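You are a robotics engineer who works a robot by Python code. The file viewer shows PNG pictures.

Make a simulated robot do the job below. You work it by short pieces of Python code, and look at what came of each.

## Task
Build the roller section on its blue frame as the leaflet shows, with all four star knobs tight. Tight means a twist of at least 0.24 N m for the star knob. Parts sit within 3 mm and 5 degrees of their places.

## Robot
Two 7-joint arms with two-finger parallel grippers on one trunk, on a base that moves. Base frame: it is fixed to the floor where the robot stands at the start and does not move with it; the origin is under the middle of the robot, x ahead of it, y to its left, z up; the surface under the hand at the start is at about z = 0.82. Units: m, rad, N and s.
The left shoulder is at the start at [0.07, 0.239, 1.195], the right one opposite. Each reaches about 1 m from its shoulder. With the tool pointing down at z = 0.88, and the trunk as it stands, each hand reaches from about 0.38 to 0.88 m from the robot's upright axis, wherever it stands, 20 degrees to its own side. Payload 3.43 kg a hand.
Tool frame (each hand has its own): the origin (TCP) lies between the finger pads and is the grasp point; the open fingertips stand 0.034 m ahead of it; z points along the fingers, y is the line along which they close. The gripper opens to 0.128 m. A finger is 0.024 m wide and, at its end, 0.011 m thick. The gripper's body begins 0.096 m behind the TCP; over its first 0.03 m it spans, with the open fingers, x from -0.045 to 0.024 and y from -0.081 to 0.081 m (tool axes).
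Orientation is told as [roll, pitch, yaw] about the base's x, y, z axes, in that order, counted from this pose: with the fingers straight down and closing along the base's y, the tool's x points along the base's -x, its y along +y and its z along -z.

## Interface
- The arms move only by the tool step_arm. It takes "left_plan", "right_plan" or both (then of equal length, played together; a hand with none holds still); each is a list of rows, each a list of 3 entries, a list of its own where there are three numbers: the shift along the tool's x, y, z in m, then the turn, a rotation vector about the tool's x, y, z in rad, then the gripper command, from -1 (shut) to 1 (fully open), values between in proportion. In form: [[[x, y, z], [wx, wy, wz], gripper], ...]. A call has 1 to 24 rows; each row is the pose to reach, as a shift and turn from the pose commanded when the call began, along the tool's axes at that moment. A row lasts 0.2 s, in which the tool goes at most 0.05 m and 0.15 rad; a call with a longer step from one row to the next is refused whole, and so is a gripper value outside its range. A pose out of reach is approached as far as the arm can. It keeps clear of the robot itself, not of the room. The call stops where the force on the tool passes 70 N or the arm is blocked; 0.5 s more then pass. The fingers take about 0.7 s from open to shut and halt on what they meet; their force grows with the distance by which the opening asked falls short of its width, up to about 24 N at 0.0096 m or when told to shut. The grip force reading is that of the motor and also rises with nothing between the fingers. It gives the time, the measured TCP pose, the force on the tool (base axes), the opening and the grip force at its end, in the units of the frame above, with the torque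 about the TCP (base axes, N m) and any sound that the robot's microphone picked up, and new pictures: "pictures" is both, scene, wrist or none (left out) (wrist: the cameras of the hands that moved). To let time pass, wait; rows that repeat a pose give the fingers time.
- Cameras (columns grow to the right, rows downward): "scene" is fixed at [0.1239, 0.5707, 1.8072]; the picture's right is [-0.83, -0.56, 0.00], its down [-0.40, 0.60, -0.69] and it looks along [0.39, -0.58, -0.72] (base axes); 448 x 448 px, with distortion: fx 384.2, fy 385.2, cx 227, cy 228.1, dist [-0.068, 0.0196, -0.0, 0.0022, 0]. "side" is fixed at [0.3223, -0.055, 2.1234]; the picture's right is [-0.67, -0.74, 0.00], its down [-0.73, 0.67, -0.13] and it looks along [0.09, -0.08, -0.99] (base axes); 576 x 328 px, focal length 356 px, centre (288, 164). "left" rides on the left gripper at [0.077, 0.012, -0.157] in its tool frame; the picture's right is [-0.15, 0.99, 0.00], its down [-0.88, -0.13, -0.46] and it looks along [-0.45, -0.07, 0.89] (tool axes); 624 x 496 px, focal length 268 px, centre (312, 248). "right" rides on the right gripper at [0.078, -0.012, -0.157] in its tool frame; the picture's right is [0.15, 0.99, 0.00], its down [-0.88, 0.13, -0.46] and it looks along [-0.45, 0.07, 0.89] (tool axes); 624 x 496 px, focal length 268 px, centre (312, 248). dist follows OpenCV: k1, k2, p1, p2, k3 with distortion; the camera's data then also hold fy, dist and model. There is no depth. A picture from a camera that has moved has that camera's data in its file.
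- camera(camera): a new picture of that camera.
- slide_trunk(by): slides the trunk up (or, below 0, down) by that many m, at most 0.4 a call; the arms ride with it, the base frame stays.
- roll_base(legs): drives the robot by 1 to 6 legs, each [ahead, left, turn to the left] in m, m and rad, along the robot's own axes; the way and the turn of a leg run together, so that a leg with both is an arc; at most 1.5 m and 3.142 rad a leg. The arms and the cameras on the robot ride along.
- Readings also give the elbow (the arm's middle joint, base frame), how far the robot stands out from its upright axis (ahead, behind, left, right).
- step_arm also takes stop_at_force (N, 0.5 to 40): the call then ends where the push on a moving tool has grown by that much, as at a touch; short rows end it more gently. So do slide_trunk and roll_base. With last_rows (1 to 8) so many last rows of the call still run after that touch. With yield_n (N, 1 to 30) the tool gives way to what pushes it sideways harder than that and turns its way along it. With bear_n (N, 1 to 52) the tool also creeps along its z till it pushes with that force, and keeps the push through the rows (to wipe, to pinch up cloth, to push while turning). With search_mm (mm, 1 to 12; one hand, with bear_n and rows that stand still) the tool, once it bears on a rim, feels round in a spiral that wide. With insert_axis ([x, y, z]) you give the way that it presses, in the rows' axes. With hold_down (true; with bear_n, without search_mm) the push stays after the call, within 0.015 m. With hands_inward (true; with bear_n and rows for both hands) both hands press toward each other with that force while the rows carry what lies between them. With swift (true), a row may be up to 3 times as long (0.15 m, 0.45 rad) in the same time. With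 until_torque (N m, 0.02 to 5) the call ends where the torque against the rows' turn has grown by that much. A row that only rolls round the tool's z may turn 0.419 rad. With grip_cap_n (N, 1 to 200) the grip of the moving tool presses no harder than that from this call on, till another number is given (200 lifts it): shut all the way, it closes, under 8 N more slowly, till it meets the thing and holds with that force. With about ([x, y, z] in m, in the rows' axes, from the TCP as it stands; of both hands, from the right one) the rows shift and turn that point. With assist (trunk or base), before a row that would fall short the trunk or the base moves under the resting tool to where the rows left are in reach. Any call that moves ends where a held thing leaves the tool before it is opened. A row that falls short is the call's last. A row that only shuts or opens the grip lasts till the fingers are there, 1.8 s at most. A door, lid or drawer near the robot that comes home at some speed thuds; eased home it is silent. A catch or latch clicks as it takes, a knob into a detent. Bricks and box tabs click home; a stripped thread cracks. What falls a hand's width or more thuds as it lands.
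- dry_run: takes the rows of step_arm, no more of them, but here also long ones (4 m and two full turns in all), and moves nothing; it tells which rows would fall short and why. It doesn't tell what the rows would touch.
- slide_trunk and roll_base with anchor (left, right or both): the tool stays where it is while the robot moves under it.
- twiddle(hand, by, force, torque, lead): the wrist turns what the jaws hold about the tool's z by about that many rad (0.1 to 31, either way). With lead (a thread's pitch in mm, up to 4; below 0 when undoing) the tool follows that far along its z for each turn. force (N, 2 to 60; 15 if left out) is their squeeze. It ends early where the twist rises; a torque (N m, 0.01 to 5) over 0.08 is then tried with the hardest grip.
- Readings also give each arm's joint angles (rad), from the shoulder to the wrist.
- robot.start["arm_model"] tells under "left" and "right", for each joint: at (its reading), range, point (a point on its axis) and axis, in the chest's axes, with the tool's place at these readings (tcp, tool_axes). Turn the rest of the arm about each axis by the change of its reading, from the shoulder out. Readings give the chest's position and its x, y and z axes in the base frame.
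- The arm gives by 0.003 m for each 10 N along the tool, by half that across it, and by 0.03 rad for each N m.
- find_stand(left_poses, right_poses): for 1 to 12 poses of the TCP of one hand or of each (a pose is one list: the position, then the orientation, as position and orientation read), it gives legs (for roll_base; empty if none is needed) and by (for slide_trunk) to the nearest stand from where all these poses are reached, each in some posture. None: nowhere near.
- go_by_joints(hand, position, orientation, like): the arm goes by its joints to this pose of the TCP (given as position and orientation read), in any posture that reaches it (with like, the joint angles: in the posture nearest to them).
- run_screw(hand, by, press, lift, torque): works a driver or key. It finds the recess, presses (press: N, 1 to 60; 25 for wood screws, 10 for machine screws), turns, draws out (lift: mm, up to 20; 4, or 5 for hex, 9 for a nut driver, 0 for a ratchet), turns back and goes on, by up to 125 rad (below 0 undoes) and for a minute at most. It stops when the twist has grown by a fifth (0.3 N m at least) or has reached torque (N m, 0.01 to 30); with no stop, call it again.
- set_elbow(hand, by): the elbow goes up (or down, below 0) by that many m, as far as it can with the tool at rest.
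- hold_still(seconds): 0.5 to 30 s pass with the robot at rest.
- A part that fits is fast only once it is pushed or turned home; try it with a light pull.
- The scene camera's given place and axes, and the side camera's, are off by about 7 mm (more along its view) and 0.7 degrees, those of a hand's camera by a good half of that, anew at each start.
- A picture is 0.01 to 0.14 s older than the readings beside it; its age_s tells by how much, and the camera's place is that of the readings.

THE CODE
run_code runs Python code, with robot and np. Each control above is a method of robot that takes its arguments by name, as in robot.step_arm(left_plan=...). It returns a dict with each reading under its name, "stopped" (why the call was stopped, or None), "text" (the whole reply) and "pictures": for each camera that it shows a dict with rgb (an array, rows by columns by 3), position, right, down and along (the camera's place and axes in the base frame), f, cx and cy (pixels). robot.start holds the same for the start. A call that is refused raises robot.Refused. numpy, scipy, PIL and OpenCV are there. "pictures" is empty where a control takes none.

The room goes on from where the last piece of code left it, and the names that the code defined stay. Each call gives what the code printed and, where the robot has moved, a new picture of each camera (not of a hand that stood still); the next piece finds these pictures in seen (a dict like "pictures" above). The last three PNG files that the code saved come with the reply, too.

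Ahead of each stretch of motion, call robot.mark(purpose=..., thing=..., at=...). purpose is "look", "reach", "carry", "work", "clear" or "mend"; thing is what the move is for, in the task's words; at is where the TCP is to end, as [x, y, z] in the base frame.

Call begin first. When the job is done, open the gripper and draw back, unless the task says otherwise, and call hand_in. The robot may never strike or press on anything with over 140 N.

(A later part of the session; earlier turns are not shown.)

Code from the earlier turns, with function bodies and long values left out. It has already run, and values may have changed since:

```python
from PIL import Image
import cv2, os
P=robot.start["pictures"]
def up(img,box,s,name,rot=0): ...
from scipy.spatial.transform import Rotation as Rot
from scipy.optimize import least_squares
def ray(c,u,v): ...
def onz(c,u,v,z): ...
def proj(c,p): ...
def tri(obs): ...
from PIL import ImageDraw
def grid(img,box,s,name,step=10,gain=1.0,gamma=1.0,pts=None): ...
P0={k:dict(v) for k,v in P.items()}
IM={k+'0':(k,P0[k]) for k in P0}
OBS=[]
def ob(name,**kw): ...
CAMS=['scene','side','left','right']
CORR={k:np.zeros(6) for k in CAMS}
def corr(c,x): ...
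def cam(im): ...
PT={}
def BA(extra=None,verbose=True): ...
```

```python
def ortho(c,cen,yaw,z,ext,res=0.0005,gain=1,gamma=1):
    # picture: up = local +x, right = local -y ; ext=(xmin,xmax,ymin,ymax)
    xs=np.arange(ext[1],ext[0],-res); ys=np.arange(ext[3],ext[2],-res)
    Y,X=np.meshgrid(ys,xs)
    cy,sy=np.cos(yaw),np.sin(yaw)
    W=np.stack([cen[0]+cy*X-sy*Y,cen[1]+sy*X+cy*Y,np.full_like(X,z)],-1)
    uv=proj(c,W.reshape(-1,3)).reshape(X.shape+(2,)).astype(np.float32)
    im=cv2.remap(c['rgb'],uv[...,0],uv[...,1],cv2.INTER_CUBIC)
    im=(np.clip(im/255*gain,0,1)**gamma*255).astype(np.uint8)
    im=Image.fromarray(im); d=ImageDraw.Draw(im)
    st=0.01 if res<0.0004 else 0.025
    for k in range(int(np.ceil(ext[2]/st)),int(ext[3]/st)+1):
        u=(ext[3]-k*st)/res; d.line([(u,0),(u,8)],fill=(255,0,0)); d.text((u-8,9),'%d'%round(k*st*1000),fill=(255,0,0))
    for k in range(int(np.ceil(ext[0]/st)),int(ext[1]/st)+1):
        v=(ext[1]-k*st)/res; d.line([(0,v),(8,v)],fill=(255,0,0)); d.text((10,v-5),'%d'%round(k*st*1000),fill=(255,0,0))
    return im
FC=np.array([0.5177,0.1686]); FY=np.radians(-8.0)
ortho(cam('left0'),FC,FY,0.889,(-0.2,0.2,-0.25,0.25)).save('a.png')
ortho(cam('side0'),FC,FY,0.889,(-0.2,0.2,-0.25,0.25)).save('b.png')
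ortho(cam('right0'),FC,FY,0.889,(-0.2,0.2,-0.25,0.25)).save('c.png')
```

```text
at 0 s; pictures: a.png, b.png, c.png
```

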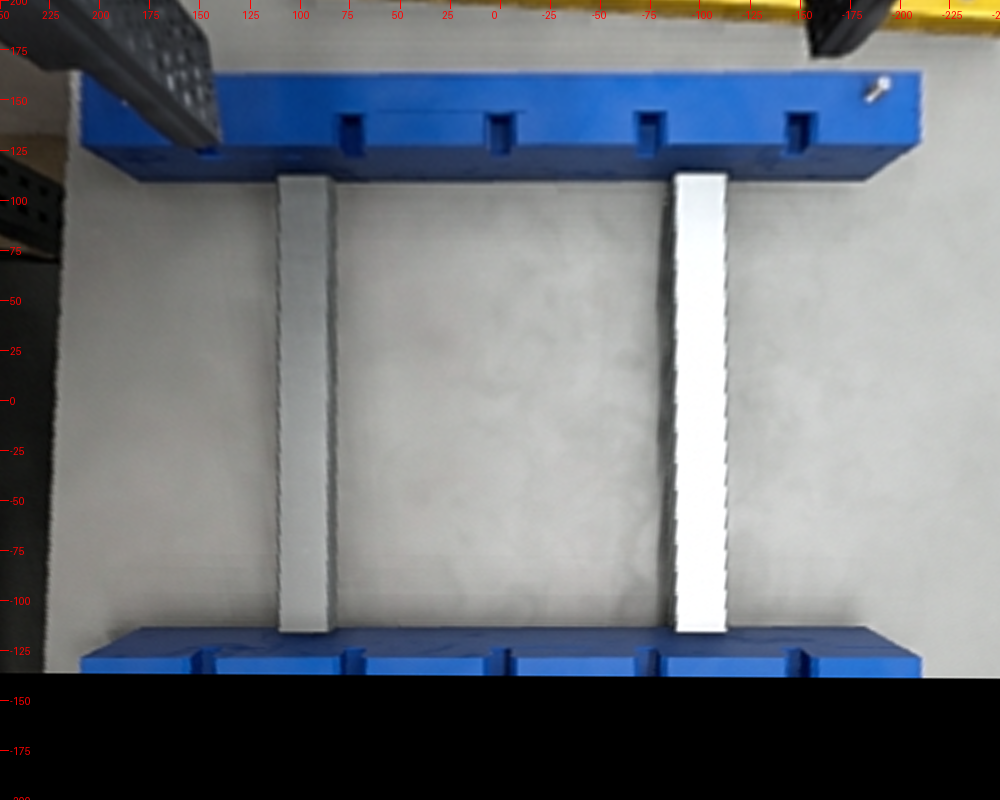

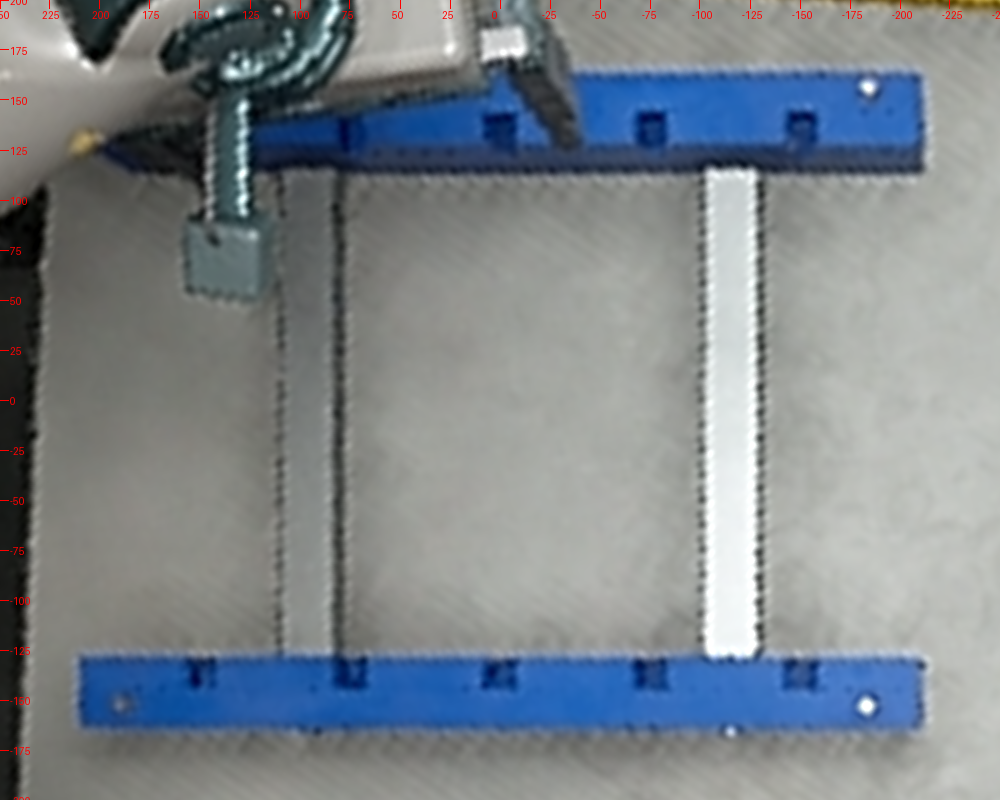

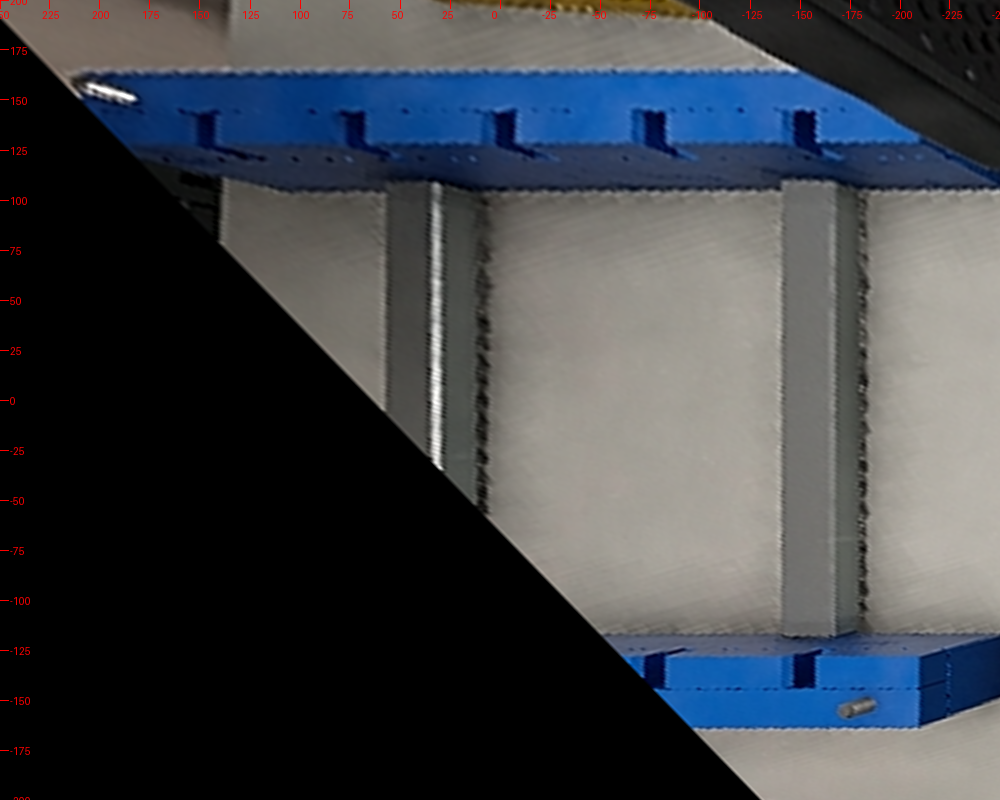

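```python
TC=np.array([0.36,-0.46]); TY=np.radians(-12.0)
ortho(cam('right0'),TC,TY,0.855,(-0.2,0.2,-0.25,0.25),gamma=0.7).save('a.png')
ortho(cam('side0'),TC,TY,0.855,(-0.2,0.2,-0.25,0.25),gamma=0.7).save('b.png')
ortho(cam('scene0'),TC,TY,0.855,(-0.2,0.2,-0.25,0.25),gamma=0.7).save('c.png')
```

```text
at 0 s; pictures: a.png, b.png, c.png
```

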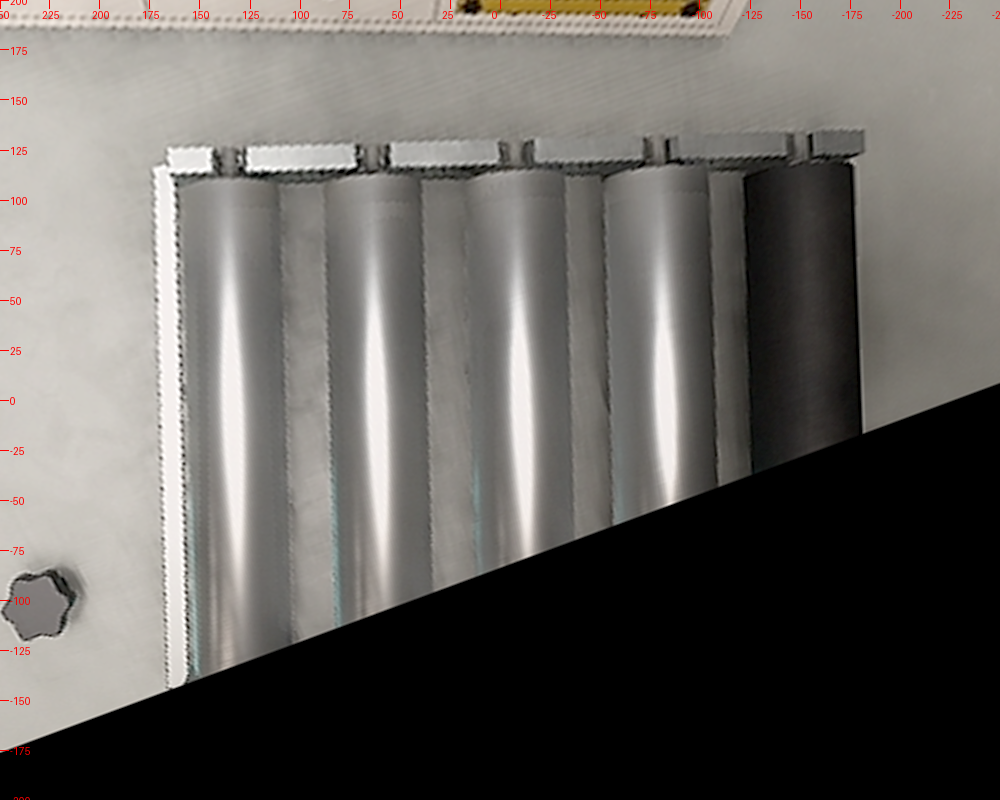

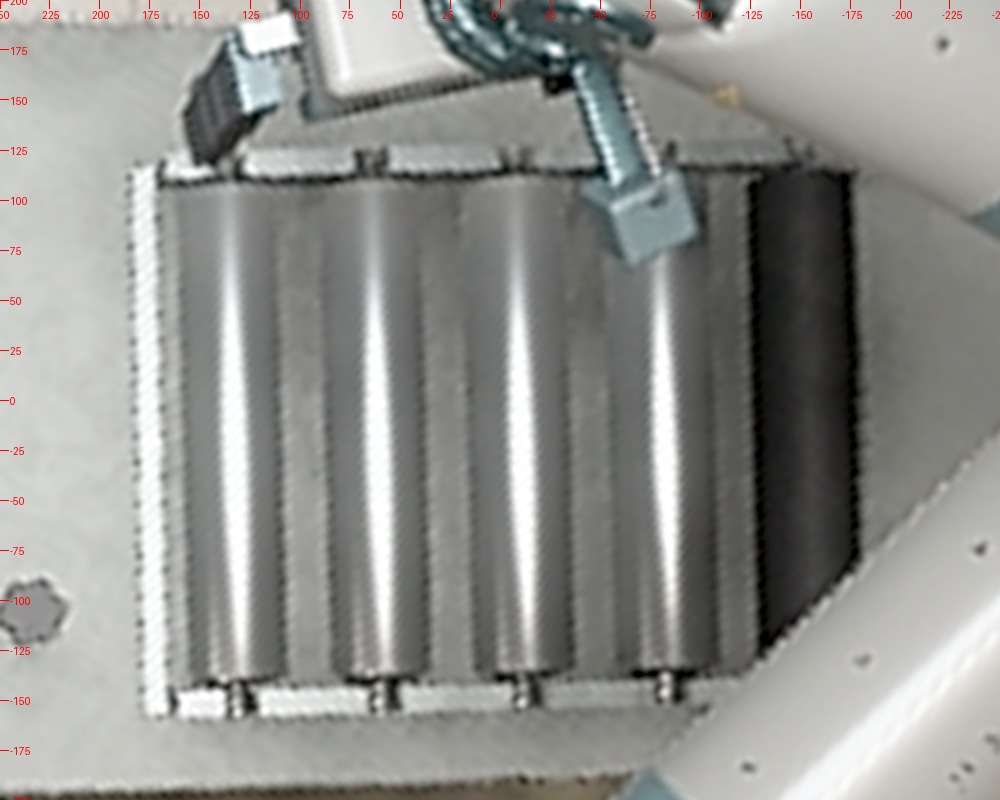

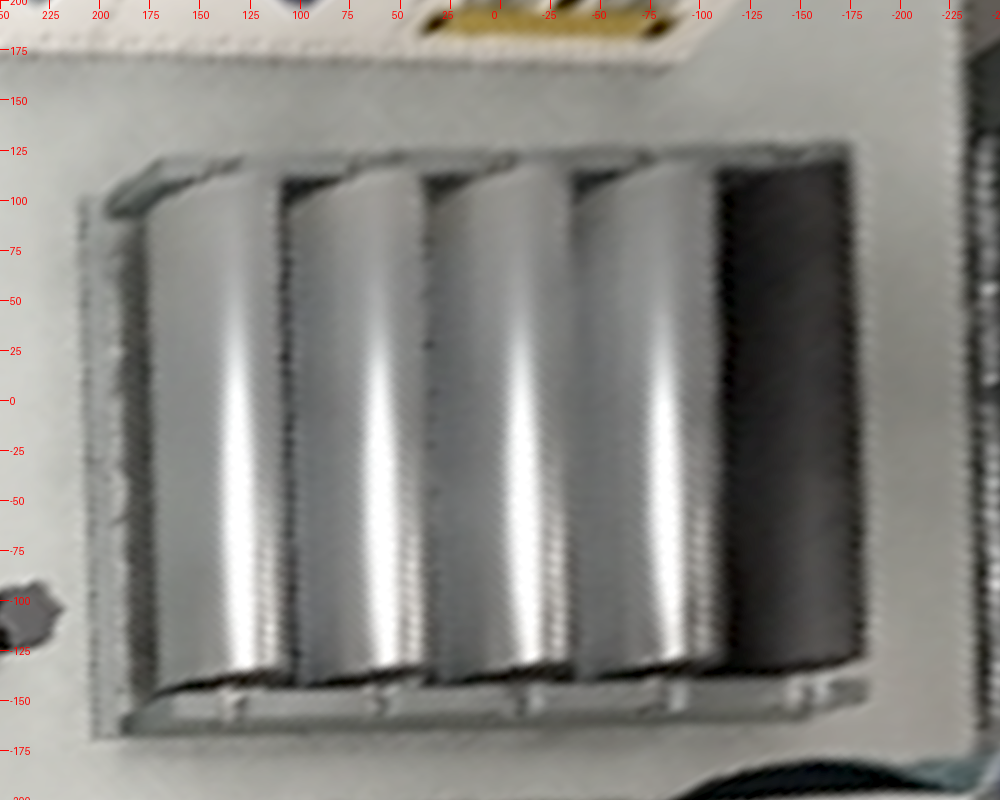

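```python
BC=np.array([0.79,0.08]); BY=np.radians(-11.7)
a=ortho(cam('left0'),BC,BY,0.822,(-0.08,0.08,-0.27,0.27)); b=ortho(cam('side0'),BC,BY,0.822,(-0.08,0.08,-0.27,0.27)); c=ortho(cam('right0'),BC,BY,0.822,(-0.08,0.08,-0.27,0.27));d=ortho(cam('scene0'),BC,BY,0.822,(-0.08,0.08,-0.27,0.27))
Image.fromarray(np.vstack([np.array(x) for x in (a,b,c,d)])).save('a.png')
up(P0['right']['rgb'],(222,200,320,270),11,'b.png',180)
up(P0['right']['rgb'],(85,160,240,285),7,'c.png',180)
```

```text
at 0 s; pictures: a.png, b.png, c.png
```

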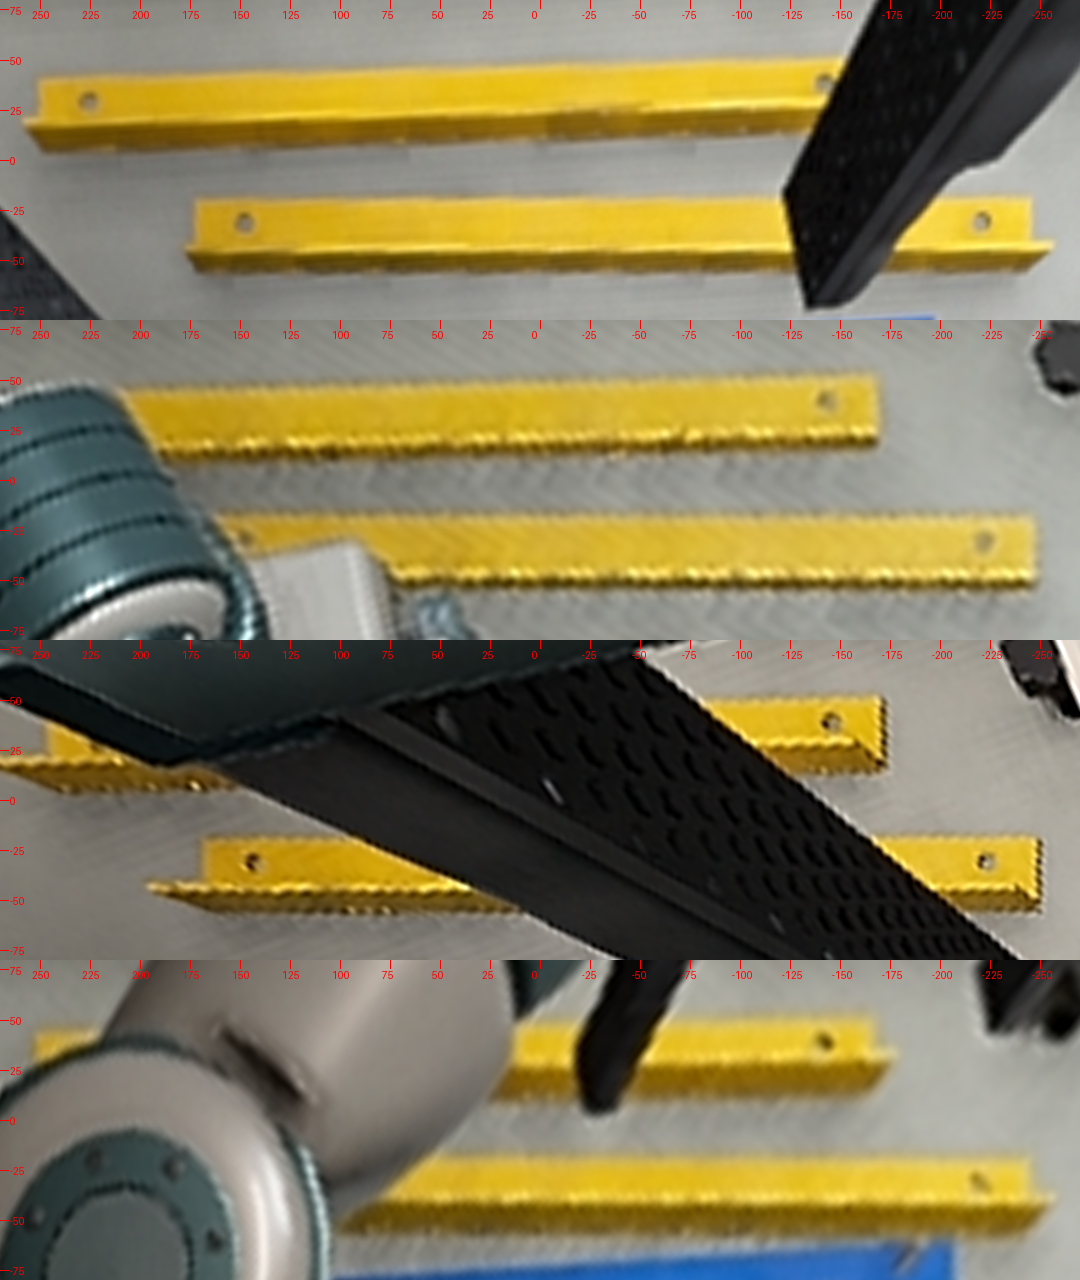

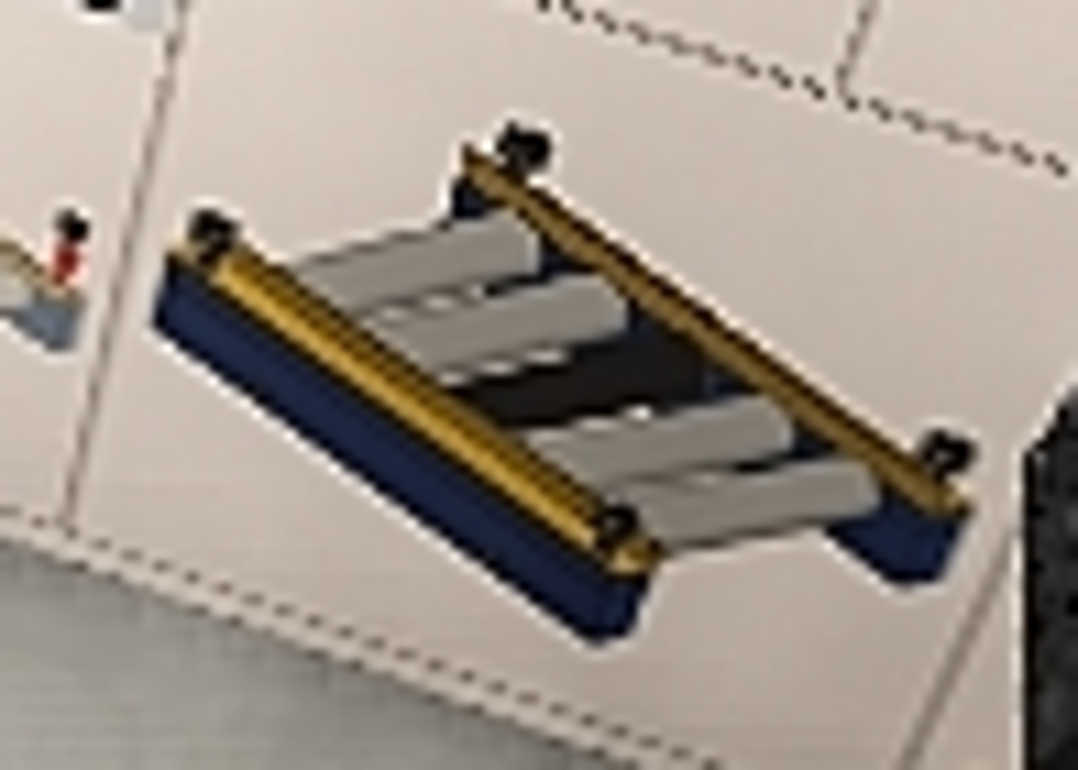

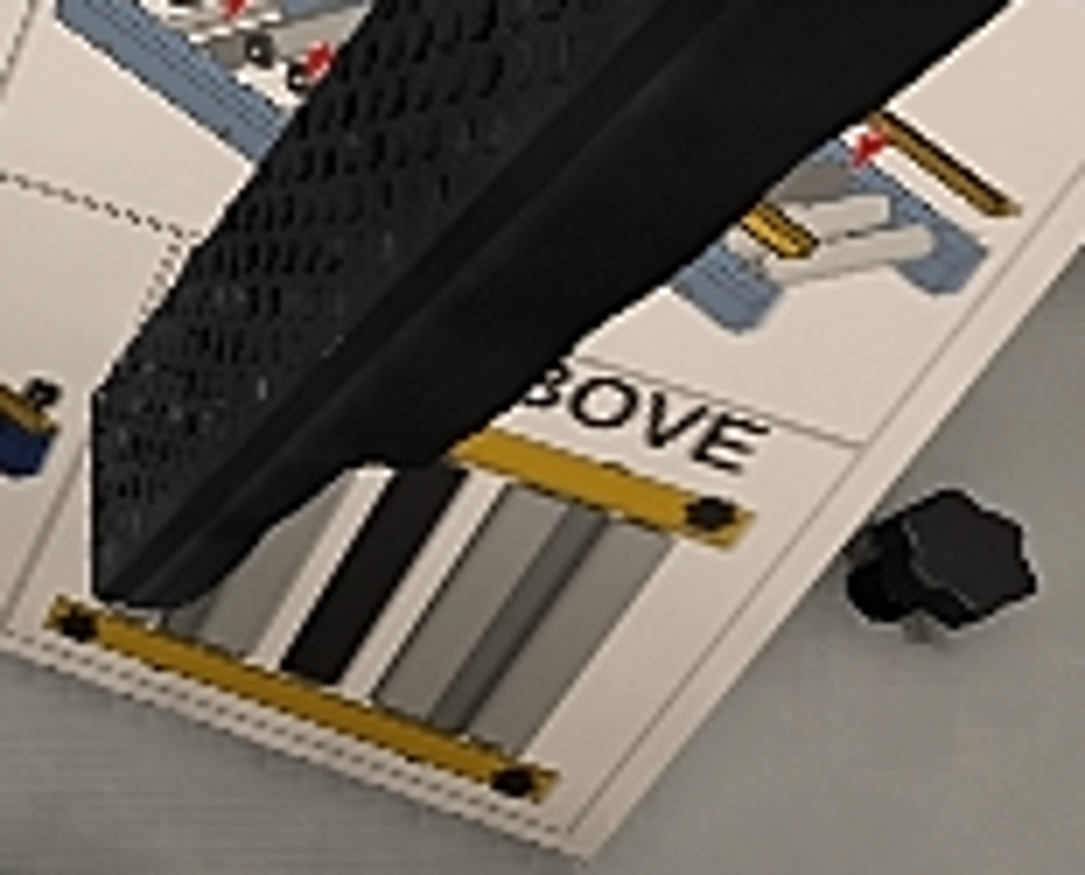

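```python
R0=np.diag([-1.,1,-1])
def Rrpy(o): return Rot.from_euler('xyz',o).as_matrix()@R0
def rpy(R): return Rot.from_matrix(R@R0).as_euler('xyz')
S=robot.start
for h,nm in (('left','a.png'),('right','b.png')):
    p=np.array(S[h+'_position']);R=Rrpy(S[h+'_orientation'])
    pts=[p+R@np.array([sx*0.012,sy*0.0641,z]) for sx in(-1,1) for sy in (-1,1) for z in (0.034,0.0,-0.03)]
    c=cam(h+'0')
    uv=proj(c,np.array(pts)); print(h,np.round(uv,1).tolist())
    Rc=np.array([IM[h+'0'][1][k] for k in('right','down','along')]).T
    print(R.T@(IM[h+'0'][1]['position']-p), (R.T@Rc).T)
    A=grid(c['rgb'],(140,180,480,340),4,nm,gamma=0.5,pts=uv)
print(S['text'])
print(S['left_position'],type(S['left_position']))
```

```text
left [[239.1, 250.6], [227.1, 273.5], [212.7, 300.9], [400.1, 229.3], [415.0, 249.7], [433.1, 274.4], [230.6, 223.2], [216.4, 242.7], [199.1, 266.5], [400.2, 199.4], [416.0, 215.7], [435.7, 235.9]]
[ 0.07712572  0.01038697 -0.15601264] [[-0.14896746  0.9888569   0.00113989]
 [-0.8798506  -0.13198497 -0.45661229]
 [-0.45138755 -0.06904151  0.88968046]]
right [[226.5, 226.3], [211.8, 246.5], [194.0, 271.0], [388.8, 247.9], [401.4, 270.6], [416.6, 297.8], [226.5, 196.1], [210.9, 212.0], [191.4, 231.7], [397.5, 220.0], [412.4, 239.3], [430.8, 262.9]]
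[ 0.07740471 -0.01093473 -0.15763465] [[ 0.14679373  0.9891511  -0.00309557]
 [-0.8801593   0.12912441 -0.45679058]
 [-0.45151147  0.06973933  0.88952946]]
time: 0.0
left_position: [0.5825, 0.1539, 1.1763]
left_orientation: [0.001, 0.001, 0.003]
left_force: [-0.3, -0.5, -0.3]
left_ft_torque: [-0.03, 0.0, -0.01]
left_finger_gap: 0.1282
left_gripper_force: 0.1
left_joint angles: [1.798, 0.548, -1.295, 1.693, -1.319, 1.929, -1.922]
left_elbow: [0.4409, 0.4376, 1.2904]
right_position: [0.4755, -0.3468, 1.1716]
right_orientation: [-0.001, 0.002, -0.001]
right_force: [0.2, 0.8, -0.3]
right_ft_torque: [-0.01, -0.05, 0.03]
right_finger_gap: 0.1281
right_gripper_force: 0.0
right_joint angles: [1.777, 1.047, -1.194, 2.026, -1.208, 2.011, -2.061]
right_elbow: [0.2997, -0.5928, 1.2552]
trunk travel left (down, up): [-0.675, 0.265]
robot x, y, heading: [0.0013, 0.0008, 0.001]
stands out: [0.634, 0.299, 0.514, 0.677]
chest position: [0.005, -0.0015, 1.1946]
chest axes: [[1.0, 0.0, -0.004], [0.0, 1.0, 0.0008], [0.004, -0.0008, 1.0]]
[0.5825, 0.1539, 1.1763] <class 'list'>
at 0 s; pictures: a.png, b.png
```

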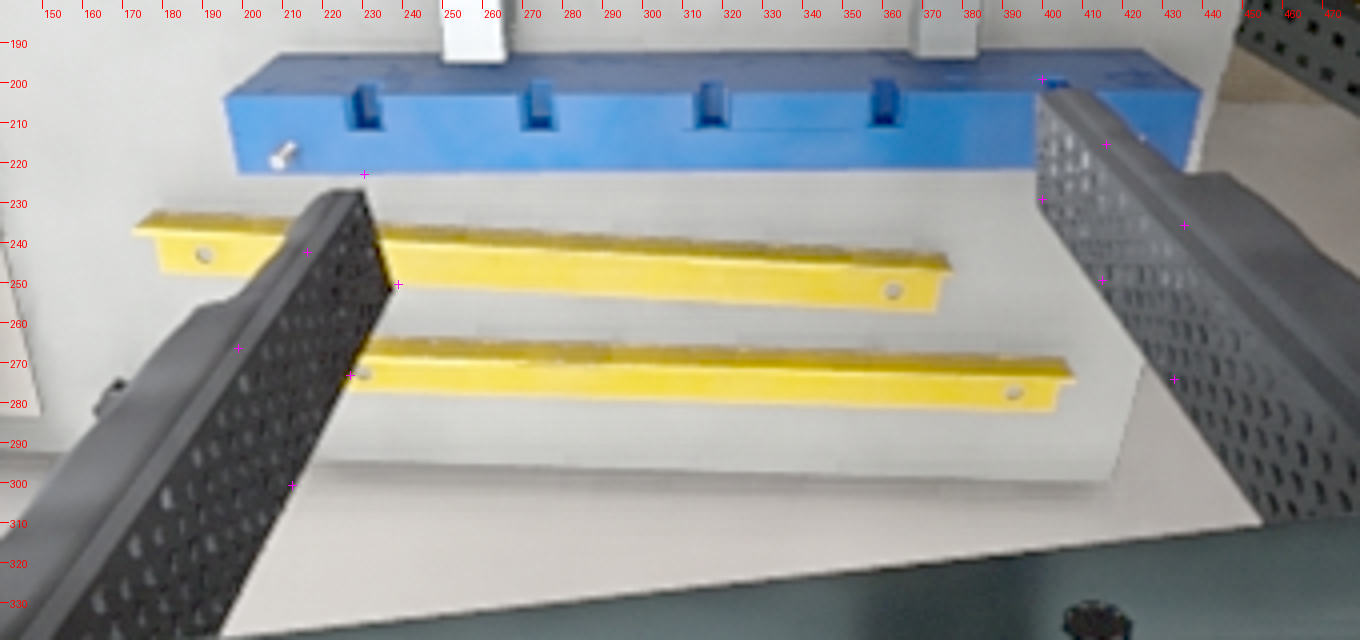

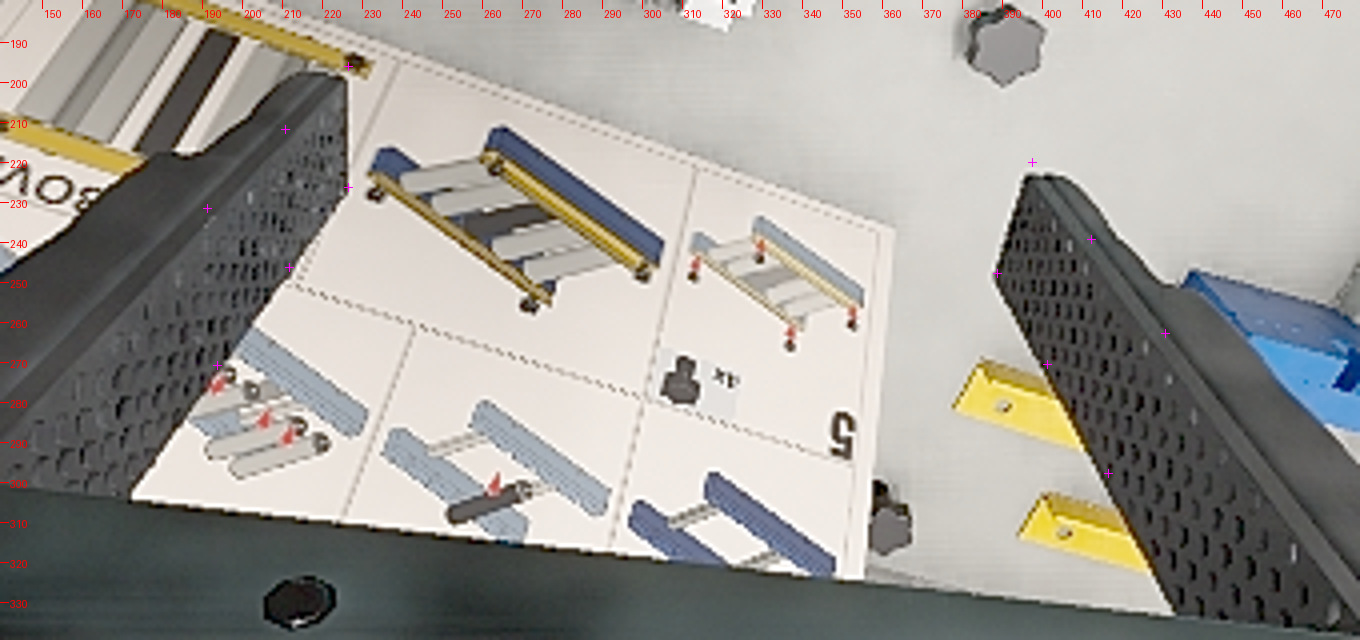

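```python
def vplane(c,u,v):
    o,d=ray(c,u,v); n=np.array([-d[1],d[0]]); n/=np.linalg.norm(n); return n,n@o[:2]
def vint(a,b):
    n1,d1=vplane(*a);n2,d2=vplane(*b); return np.linalg.solve(np.array([n1,n2]),[d1,d2])
sd,sc,lf,rt=cam('side0'),cam('scene0'),cam('left0'),cam('right0')
print('left upright',vint((sd,20,241),(lf,600,260)))
print('right upright near',onz(sd,463,225,0),'far',vint((sd,440,8),(sc,362,60)),vint((sd,440,8),(rt,20,127)))
print('leaflet TL',tri([(sd,238,56),(sc,207.5,150.5),(lf,43,369)]))
print('leaflet TR',tri([(rt,30,320),(sc,292,106)]))
print('leaflet BR',tri([(rt,157,163),(sc,311,179.5)]))
print('stand back left',onz(sd,243,77,0.82),onz(sc,203,204.5,0.82))
print('table corners',onz(sd,93,156,0.82),onz(sd,175,303,0.82),onz(sc,411,203,0.82),onz(rt,75,247,0.82))
print('wall', onz(sd,60,130,0))
grid(P0['side']['rgb'],(0,0,576,328),2,'a.png',step=50,gamma=0.6)
grid(P0['scene']['rgb'],(0,0,448,448),2,'b.png',step=50,gamma=0.6)
```

```text
left upright [0.88526192 0.747677  ]
right upright near [-0.45269163 -0.75198022  0.        ] far [ 0.4005547  -0.49941602] [0.18406304 0.72890875]
leaflet TL (array([ 0.76226068, -0.25275577,  1.08048414]), [array([ 0.1, -0.1]), array([-0.9,  0. ]), array([-2. , -1.2])])
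leaflet TR (array([ 0.65066262, -0.63873011,  1.09701864]), [array([ 1.2, -1.1]), array([-0.1, -0.4])])
leaflet BR (array([ 0.52654127, -0.63297832,  0.80713028]), [array([-0.3, -1.2]), array([-0.5, -0.2])])
stand back left [ 0.79676258 -0.26085391  0.82      ] [ 0.79697932 -0.25835688  0.82      ]
table corners [0.94110792 0.34856407 0.82      ] [0.33868457 0.46099903 0.82      ] [ 0.13876455 -0.70138789  0.82      ] [ 0.72787475 -0.81832733  0.82      ]
wall [1.58959109 0.6511711  0.        ]
at 0 s; pictures: a.png, b.png
```

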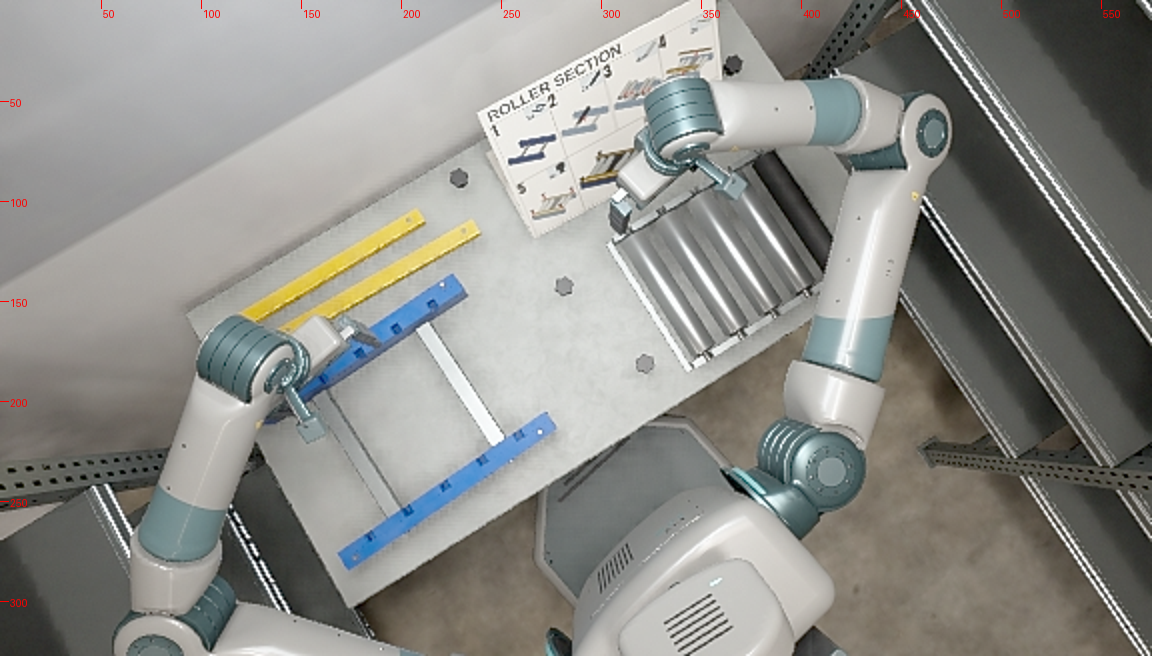

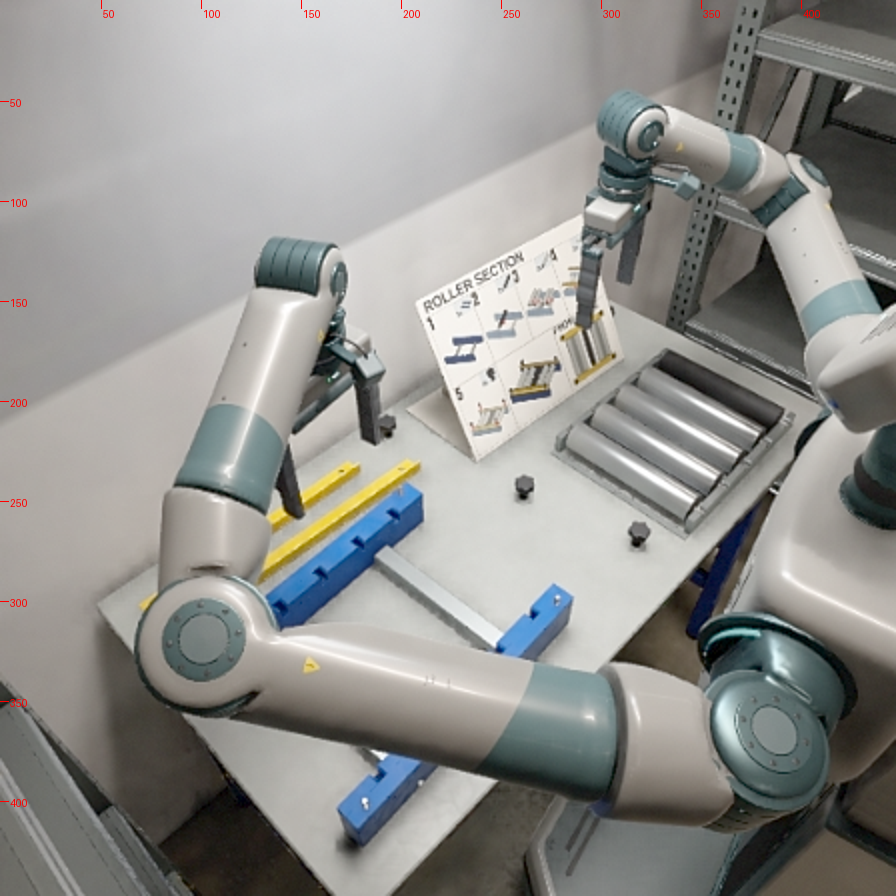

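```python
from scipy.interpolate import PchipInterpolator
from scipy.spatial.transform import Slerp
ST=dict(robot.start)
def Ryaw(deg,pitch=0,roll=0): return Rot.from_euler('xyz',[roll,pitch,deg],degrees=True).as_matrix()@R0
def meas(h): return np.array(ST[h+'_position'],float),Rrpy(ST[h+'_orientation'])
CMD={h:meas(h) for h in('left','right')}
GR={'left':1.0,'right':1.0}
def gcmd(gap): return float(np.clip(gap/0.064-1,-1,1))
def rows_from(h,poses,base=None):
    p0,Rb=base or CMD[h]
    return [[(Rb.T@(np.array(p)-p0)).tolist(),Rot.from_matrix(Rb.T@R).as_rotvec().tolist(),float(g)] for p,R,g in poses]
def loc(c,yaw,x,y,z): 
    return np.array([c[0]+np.cos(yaw)*x-np.sin(yaw)*y,c[1]+np.sin(yaw)*x+np.cos(yaw)*y,z])
def dry(h,poses):
    r=robot.dry_run(**{h+'_plan':rows_from(h,poses)}); print(r['text']); return r
TY=np.radians(-11.15); TC=loc([0.36,-0.46],np.radians(-12),-0.0115,-0.0095,0)[:2]
print(TC)
bl=loc(TC,TY,0,-0.144,0.871)
print(bl)
r=dry('right',[(bl+[0,0,0.13],Ryaw(-11.15),0),(bl,Ryaw(-11.15),0),(bl+[0,0,0.12],Ryaw(-11.15),0),(loc(FC,FY,0,0,0.98),Ryaw(-8),0),(loc(FC,FY,0,0,0.9),Ryaw(-8),0),(loc(FC,FY,0,0.15,0.98),Ryaw(-8),0),(loc(FC,FY,0,0.15,0.9),Ryaw(-8),0)])
print(r.keys())
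r=dry('left',[([0.56,0.56,1.12],Ryaw(-8),1)])
```

```text
[ 0.34677614 -0.46690142]
[ 0.31892968 -0.60818331  0.871     ]
right hand would fall short: row 6, 7 (row 6: joint 2 at its end (1 is at the shoulder); short by 0.033 m and 0.0 rad; no clear posture reaches the last pose from here; it does with the base 0.071 m ahead and 0.071 to the left; it does with the tool turned by [0.262, -0.035, 0.0] rad about the base axes; with assist the robot looks for a place from which the rows are in reach)
dict_keys(['stopped', 'text', 'right hand would fall short', 'pictures'])
every row is in reach
at 0 s; pictures: scene, side
```

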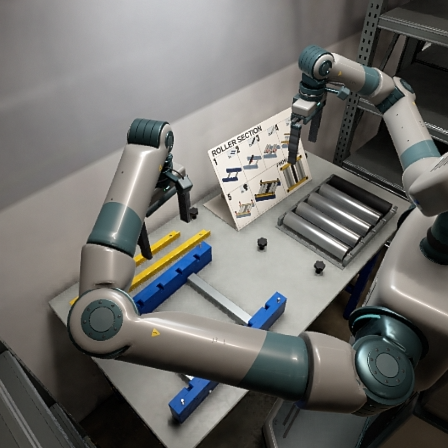

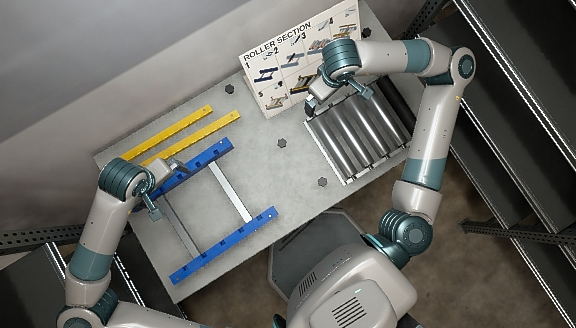

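```python
def Rtilt(yaw,roll): return Rot.from_euler('z',yaw,degrees=True).as_matrix()@Rot.from_euler('x',roll,degrees=True).as_matrix()@R0
r1=loc(TC,TY,0,0.144,0.98)
for roll in (10,15,20):
    print(roll); dry('right',[(r1,Ryaw(-11.15),0),(loc(FC,FY,0,0.15,0.96),Rtilt(-8,roll),0),(loc(FC,FY,0,0.15,0.89),Rtilt(-8,roll),0)])
print('75'); dry('right',[(r1,Ryaw(-11.15),0),(loc(FC,FY,0,0.075,0.97),Rtilt(-8,0),0),(loc(FC,FY,0,0.075,0.89),Rtilt(-8,0),0)])
print('bar2'); dry('left',[([0.81,0.117,0.95],Ryaw(80),0),([0.81,0.117,0.858],Ryaw(80),0)])
print('bar1 turn'); dry('left',[([0.73,0.055,0.95],Ryaw(78),0),([0.73,0.055,0.858],Ryaw(78),0),([0.7,0.1,1.0],Ryaw(78),0),([0.55,0.15,1.0],Ryaw(170),0),(loc(FC,FY,-0.13,0,1.0),Ryaw(262),0),(loc(FC,FY,-0.13,0,0.93),Ryaw(262),0)])
print('kA L'); dry('left',[([0.507,-0.197,0.95],Ryaw(0),0),([0.507,-0.197,0.868],Ryaw(0),0)])
print('kB L'); dry('left',[([0.306,-0.21,0.95],Ryaw(0),0),([0.306,-0.21,0.868],Ryaw(0),0)])
print('kC R'); dry('right',[([0.79,-0.19,1.15],Ryaw(-100),0),([0.79,-0.19,0.868],Ryaw(-100),0)])
print('kD R'); dry('right',[([0.605,-0.7125,1.15],Ryaw(-100),0),([0.605,-0.7125,0.868],Ryaw(-100),0)])
print('NL R'); dry('right',[([0.391,0.373,1.0],Ryaw(0),0),([0.391,0.373,0.94],Ryaw(0),0)])
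print('NR R'); dry('right',[([0.339,0.007,1.0],Ryaw(0),0),([0.339,0.007,0.94],Ryaw(0),0)])
print('NL L'); dry('left',[([0.391,0.373,1.0],Ryaw(0),0),([0.391,0.373,0.94],Ryaw(0),0)])
print('FL L'); dry('left',[([0.696,0.33,1.0],Ryaw(0),0),([0.696,0.33,0.94],Ryaw(0),0)])
print('kC L'); dry('left',[([0.79,-0.19,1.0],Ryaw(0),0),([0.79,-0.19,0.868],Ryaw(0),0)])
```

```text
10
every row is in reach
15
right hand would fall short: row 2 (row 2: the arm would meet the other arm; short by 0.007 m and 0.0 rad; another posture of the arm reaches the last pose; with assist the robot looks for a place from which the rows are in reach)
20
every row is in reach
75
right hand would fall short: row 2, 3 (row 2: the arm would meet the other arm; short by 0.013 m and 0.0 rad; another posture of the arm reaches the last pose; with assist the robot looks for a place from which the rows are in reach)
bar2
every row is in reach
bar1 turn
left hand would fall short: row 5, 6 (row 5: joint 6, 7 at its end (1 is at the shoulder); short by 0.003 m and 0.122 rad; another posture of the arm reaches the last pose; with assist the robot looks for a place from which the rows are in reach)
kA L
every row is in reach
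kB L
every row is in reach
kC R
every row is in reach
kD R
every row is in reach
NL R
right hand would fall short: row 1, 2 (row 1: joint 2 at its end (1 is at the shoulder); short by 0.079 m and 0.0 rad; no clear posture reaches the last pose from here; it does with the base 0.0 m ahead and 0.1 to the left; it does with the tool turned by [0.367, 0.367, 0.0] rad about the base axes; with assist the robot looks for a place from which the rows are in reach)
NR R
every row is in reach
NL L
every row is in reach
FL L
every row is in reach
kC L
left hand would fall short: row 1, 2 (row 1: joint 2 at its end (1 is at the shoulder); short by 0.09 m and 0.0 rad; no clear posture reaches the last pose from here; it does with the base 0.2 m ahead and 0.0 to the left; with assist the robot looks for a place from which the rows are in reach)
at 0 s; pictures: scene, side
```

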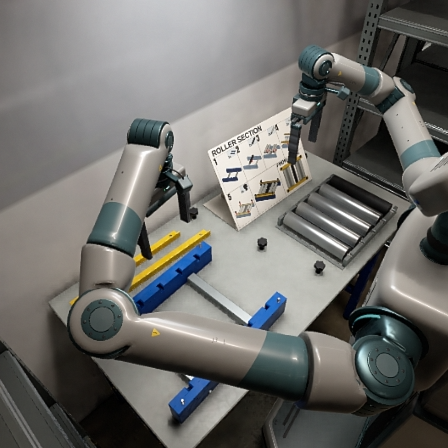

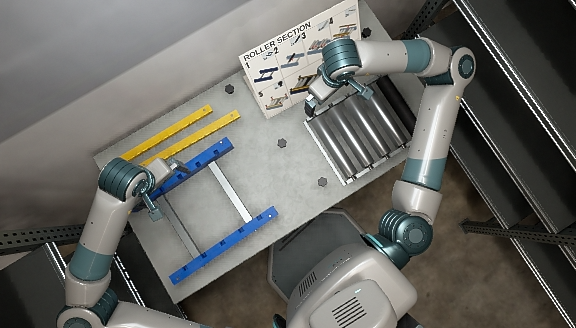

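```python
def curve(h,wps,start=None):
    p0,Rb=start or CMD[h]
    Ps=[np.array(p0,float)]+[np.array(w[0],float) for w in wps]
    Rs=[Rb]+[w[1] for w in wps]
    Gs=[GR[h]]+[w[2] for w in wps]
    d=[max(np.linalg.norm(Ps[i+1]-Ps[i])/0.05,Rot.from_matrix(Rs[i].T@Rs[i+1]).magnitude()/0.15,1e-3) for i in range(len(wps))]
    s=np.concatenate([[0],np.cumsum(d)]); L=s[-1]; s=s/L
    pf=PchipInterpolator(s,np.array(Ps)); rf=Slerp(s,Rot.from_matrix(np.array(Rs)))
    ss=np.linspace(0,1,400); pp=pf(ss); rr=rf(ss)
    e=np.maximum(np.linalg.norm(np.diff(pp,axis=0),axis=1)/0.05,(rr[:-1].inv()*rr[1:]).magnitude()/0.15)+1e-9
    E=np.concatenate([[0],np.cumsum(e)])
    def f(t):
        u=float(np.clip(np.interp(t*E[-1],E,ss),0,1))
        return pf(u),rf(u).as_matrix(),float(np.interp(u,s,Gs))
    return f,E[-1]
def ease(n,a=2.5,b=3.0):
    k=np.arange(n)+0.5
    v=np.minimum(1,np.minimum(k/a,(n-k)/b)) if n>1 else np.ones(1)
    return np.cumsum(v)/v.sum()
LOG=[]
def upd(r):
    global ST,LAST
    LAST=r
    for k,v in r.items():
        if k!='pictures': ST[k]=v
def show(r,hs):
    print('t',r.get('time'),'stopped:',r['stopped'])
    for h in hs:
        print(h,'pos',r[h+'_position'],'rpy',np.round(np.degrees(r[h+'_orientation']),2).tolist(),'F',r[h+'_force'],'T',r[h+'_ft_torque'],'gap',r[h+'_finger_gap'],'gf',r[h+'_gripper_force'])
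        print('   q',r[h+'_joint angles'],'elbow',r[h+'_elbow'],'err mm',np.round((np.array(r[h+'_position'])-CMD[h][0])*1000,1).tolist())
    known=('left_','right_','time','trunk','robot x','stands','chest')
    for l in r['text'].split('\n'):
        if not l.startswith(known): print('  >',l)
def play(poses,**kw):
    args={h+'_plan':rows_from(h,ps) for h,ps in poses.items()}
    r=robot.step_arm(**args,**kw); upd(r)
    for h,ps in poses.items():
        GR[h]=ps[-1][2]
        if r['stopped'] or any(k in kw for k in('bear_n','yield_n')): CMD[h]=meas(h)
        else: CMD[h]=(np.array(ps[-1][0],float),ps[-1][1])
    show(r,list(poses)); return r
def plan(paths,speed=0.9,nmin=1,hold=0,a=2.5,b=3.0):
    cv={h:curve(h,w) for h,w in paths.items()}
    L=max(c[1] for c in cv.values()); n=nmin
    while np.diff(np.concatenate([[0],ease(n,a,b)])).max()*L>speed: n+=1
    out={h:[c[0](t) for t in ease(n,a,b)] for h,c in cv.items()}
    for h in out: out[h]+=[out[h][-1]]*hold
    return out
def go(paths,speed=0.9,nmin=1,hold=0,a=2.5,b=3.0,test=False,**kw):
    ps=plan(paths,speed,nmin,hold,a,b); n=len(next(iter(ps.values())))
    if test:
        st=int(np.ceil(n/24)); r=robot.dry_run(**{h+'_plan':rows_from(h,p[::-1][::st][::-1]) for h,p in ps.items()}); print(n,'rows',r['text']); return r
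    k=int(np.ceil(n/24)); m=int(np.ceil(n/k))
    for i in range(0,n,m):
        r=play({h:p[i:i+m] for h,p in ps.items()},**kw)
        if r['stopped']: break
    return r
def snap(tag,*ks):
    for k in ks:
        r=robot.camera(camera=k); IM[k+tag]=(k,dict(r['pictures'][k]))
hov=loc(TC,TY,0,-0.144,1.0)
paths={'right':[(np.array([0.39,-0.49,1.11]),Ryaw(-6),gcmd(0.09)),(hov,Ryaw(-11.15),gcmd(0.062))],'left':[([0.56,0.55,1.10],Ryaw(-8),gcmd(0.03))]}
r=go(paths,test=True)
if 'every row' in r['text']:
    robot.mark(purpose='reach',thing='black roller',at=bl.tolist())
    go(paths,hold=1)
    snap('1','right','left','side','scene')
```

```text
12 rows every row is in reach
t 2.5 stopped: stopped in row 8 (left hand): the arm was blocked; the commanded pose is now the measured one
right pos [0.3874, -0.4976, 1.1032] rpy [0.63, -0.29, -5.96] F [0.5, 0.3, 0.0] T [-0.02, 0.04, 0.01] gap 0.0773 gf 0.1
   q [1.773, 1.506, -1.316, 2.155, -1.297, 1.932, -2.339] elbow [0.1256, -0.6678, 1.2129] err mm [0.0, 0.0, 0.0]
left pos [0.5701, 0.3385, 1.1399] rpy [0.06, 0.06, -4.47] F [0.5, -0.4, 0.3] T [0.0, -0.01, 0.0] gap 0.0563 gf 0.1
   q [1.916, 0.96, -1.573, 1.765, -1.312, 1.801, -2.381] elbow [0.3259, 0.5692, 1.289] err mm [0.0, 0.0, 0.0]
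  > left joints allow a turn about the tool's z of: [0.524, -5.411]
  > right joints allow a turn about the tool's z of: [5.236, -0.524]
  > the left forearm leant on something, up to 52 N
  > hardest press of base, trunk or arm so far: 49 N
  > stops so far: 1
  > stopped in row 8 (left hand): the arm was blocked; the commanded pose is now the measured one
at 3 s; hardest press of base, trunk or arm so far: 49 N; pictures: scene, right, left, side
```

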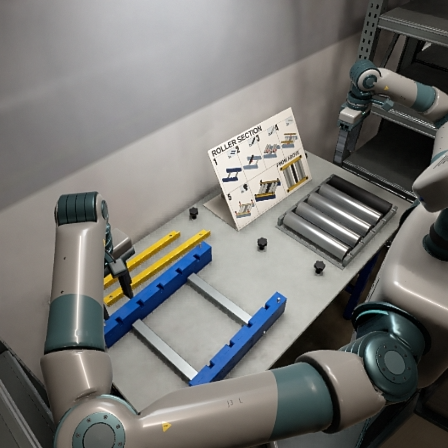

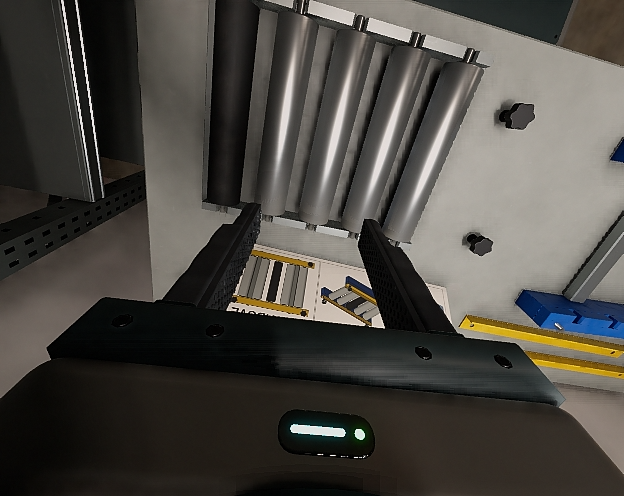

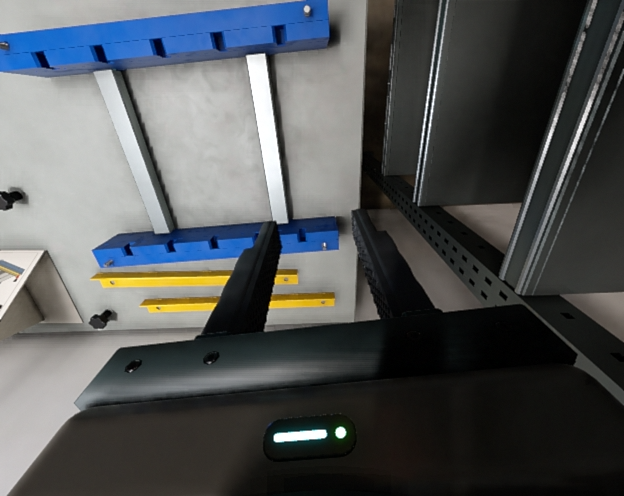

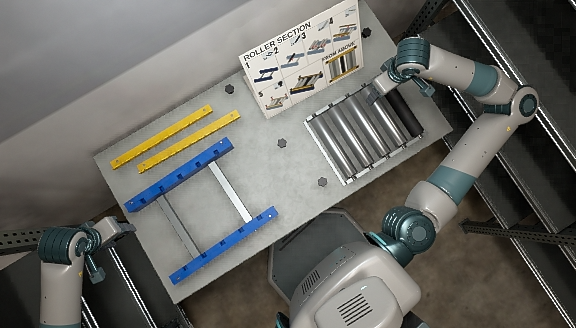

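```python
l1,r1c,s1,c1=cam('left1'),cam('right1'),cam('side1'),cam('scene1')
print('left upright',vint((lf,600,262),(l1,500,287)),vint((sd,20,241),(l1,500,287)))
def lineplane(c,a,b):
    o,d1=ray(c,*a);_,d2=ray(c,*b);n=np.cross(d1,d2);n/=np.linalg.norm(n);return n,n@o
def lineint(A,B,xs=(0.0,0.3,0.6)):
    out=[]
    for x in xs:
        out.append(np.round(np.linalg.solve(np.array([A[0],B[0],[1,0,0]]),[A[1],B[1],x]),3).tolist())
    return out
print('rail',lineint(lineplane(lf,(493,188),(557,0)),lineplane(l1,(418,203),(441,0))))
print('right upright',vint((rt,20,127),(r1c,50,232)),vint((sc,362,60),(r1c,50,232)))
print('right rail',lineint(lineplane(rt,(28,110),(10,0)),lineplane(r1c,(98,195),(70,0))))
grid(l1['rgb'],(330,0,624,400),3,'a.png',step=20,gamma=0.6)
grid(s1['rgb'],(0,190,200,328),5,'b.png',step=20,gamma=0.6)
grid(r1c['rgb'],(0,0,220,320),3,'c.png',step=20,gamma=0.6)
```

```text
left upright [0.77148164 0.56878119] [0.74614761 0.54934565]
rail [[0.0, 0.628, 0.792], [0.3, 0.591, 0.769], [0.6, 0.554, 0.746]]
right upright [ 0.51539746 -0.94162923] [ 0.51061627 -0.93156496]
right rail [[0.0, -0.778, 0.802], [0.3, -0.876, 0.743], [0.6, -0.973, 0.685]]
at 3 s; hardest press of base, trunk or arm so far: 49 N; pictures: a.png, b.png, c.png
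```

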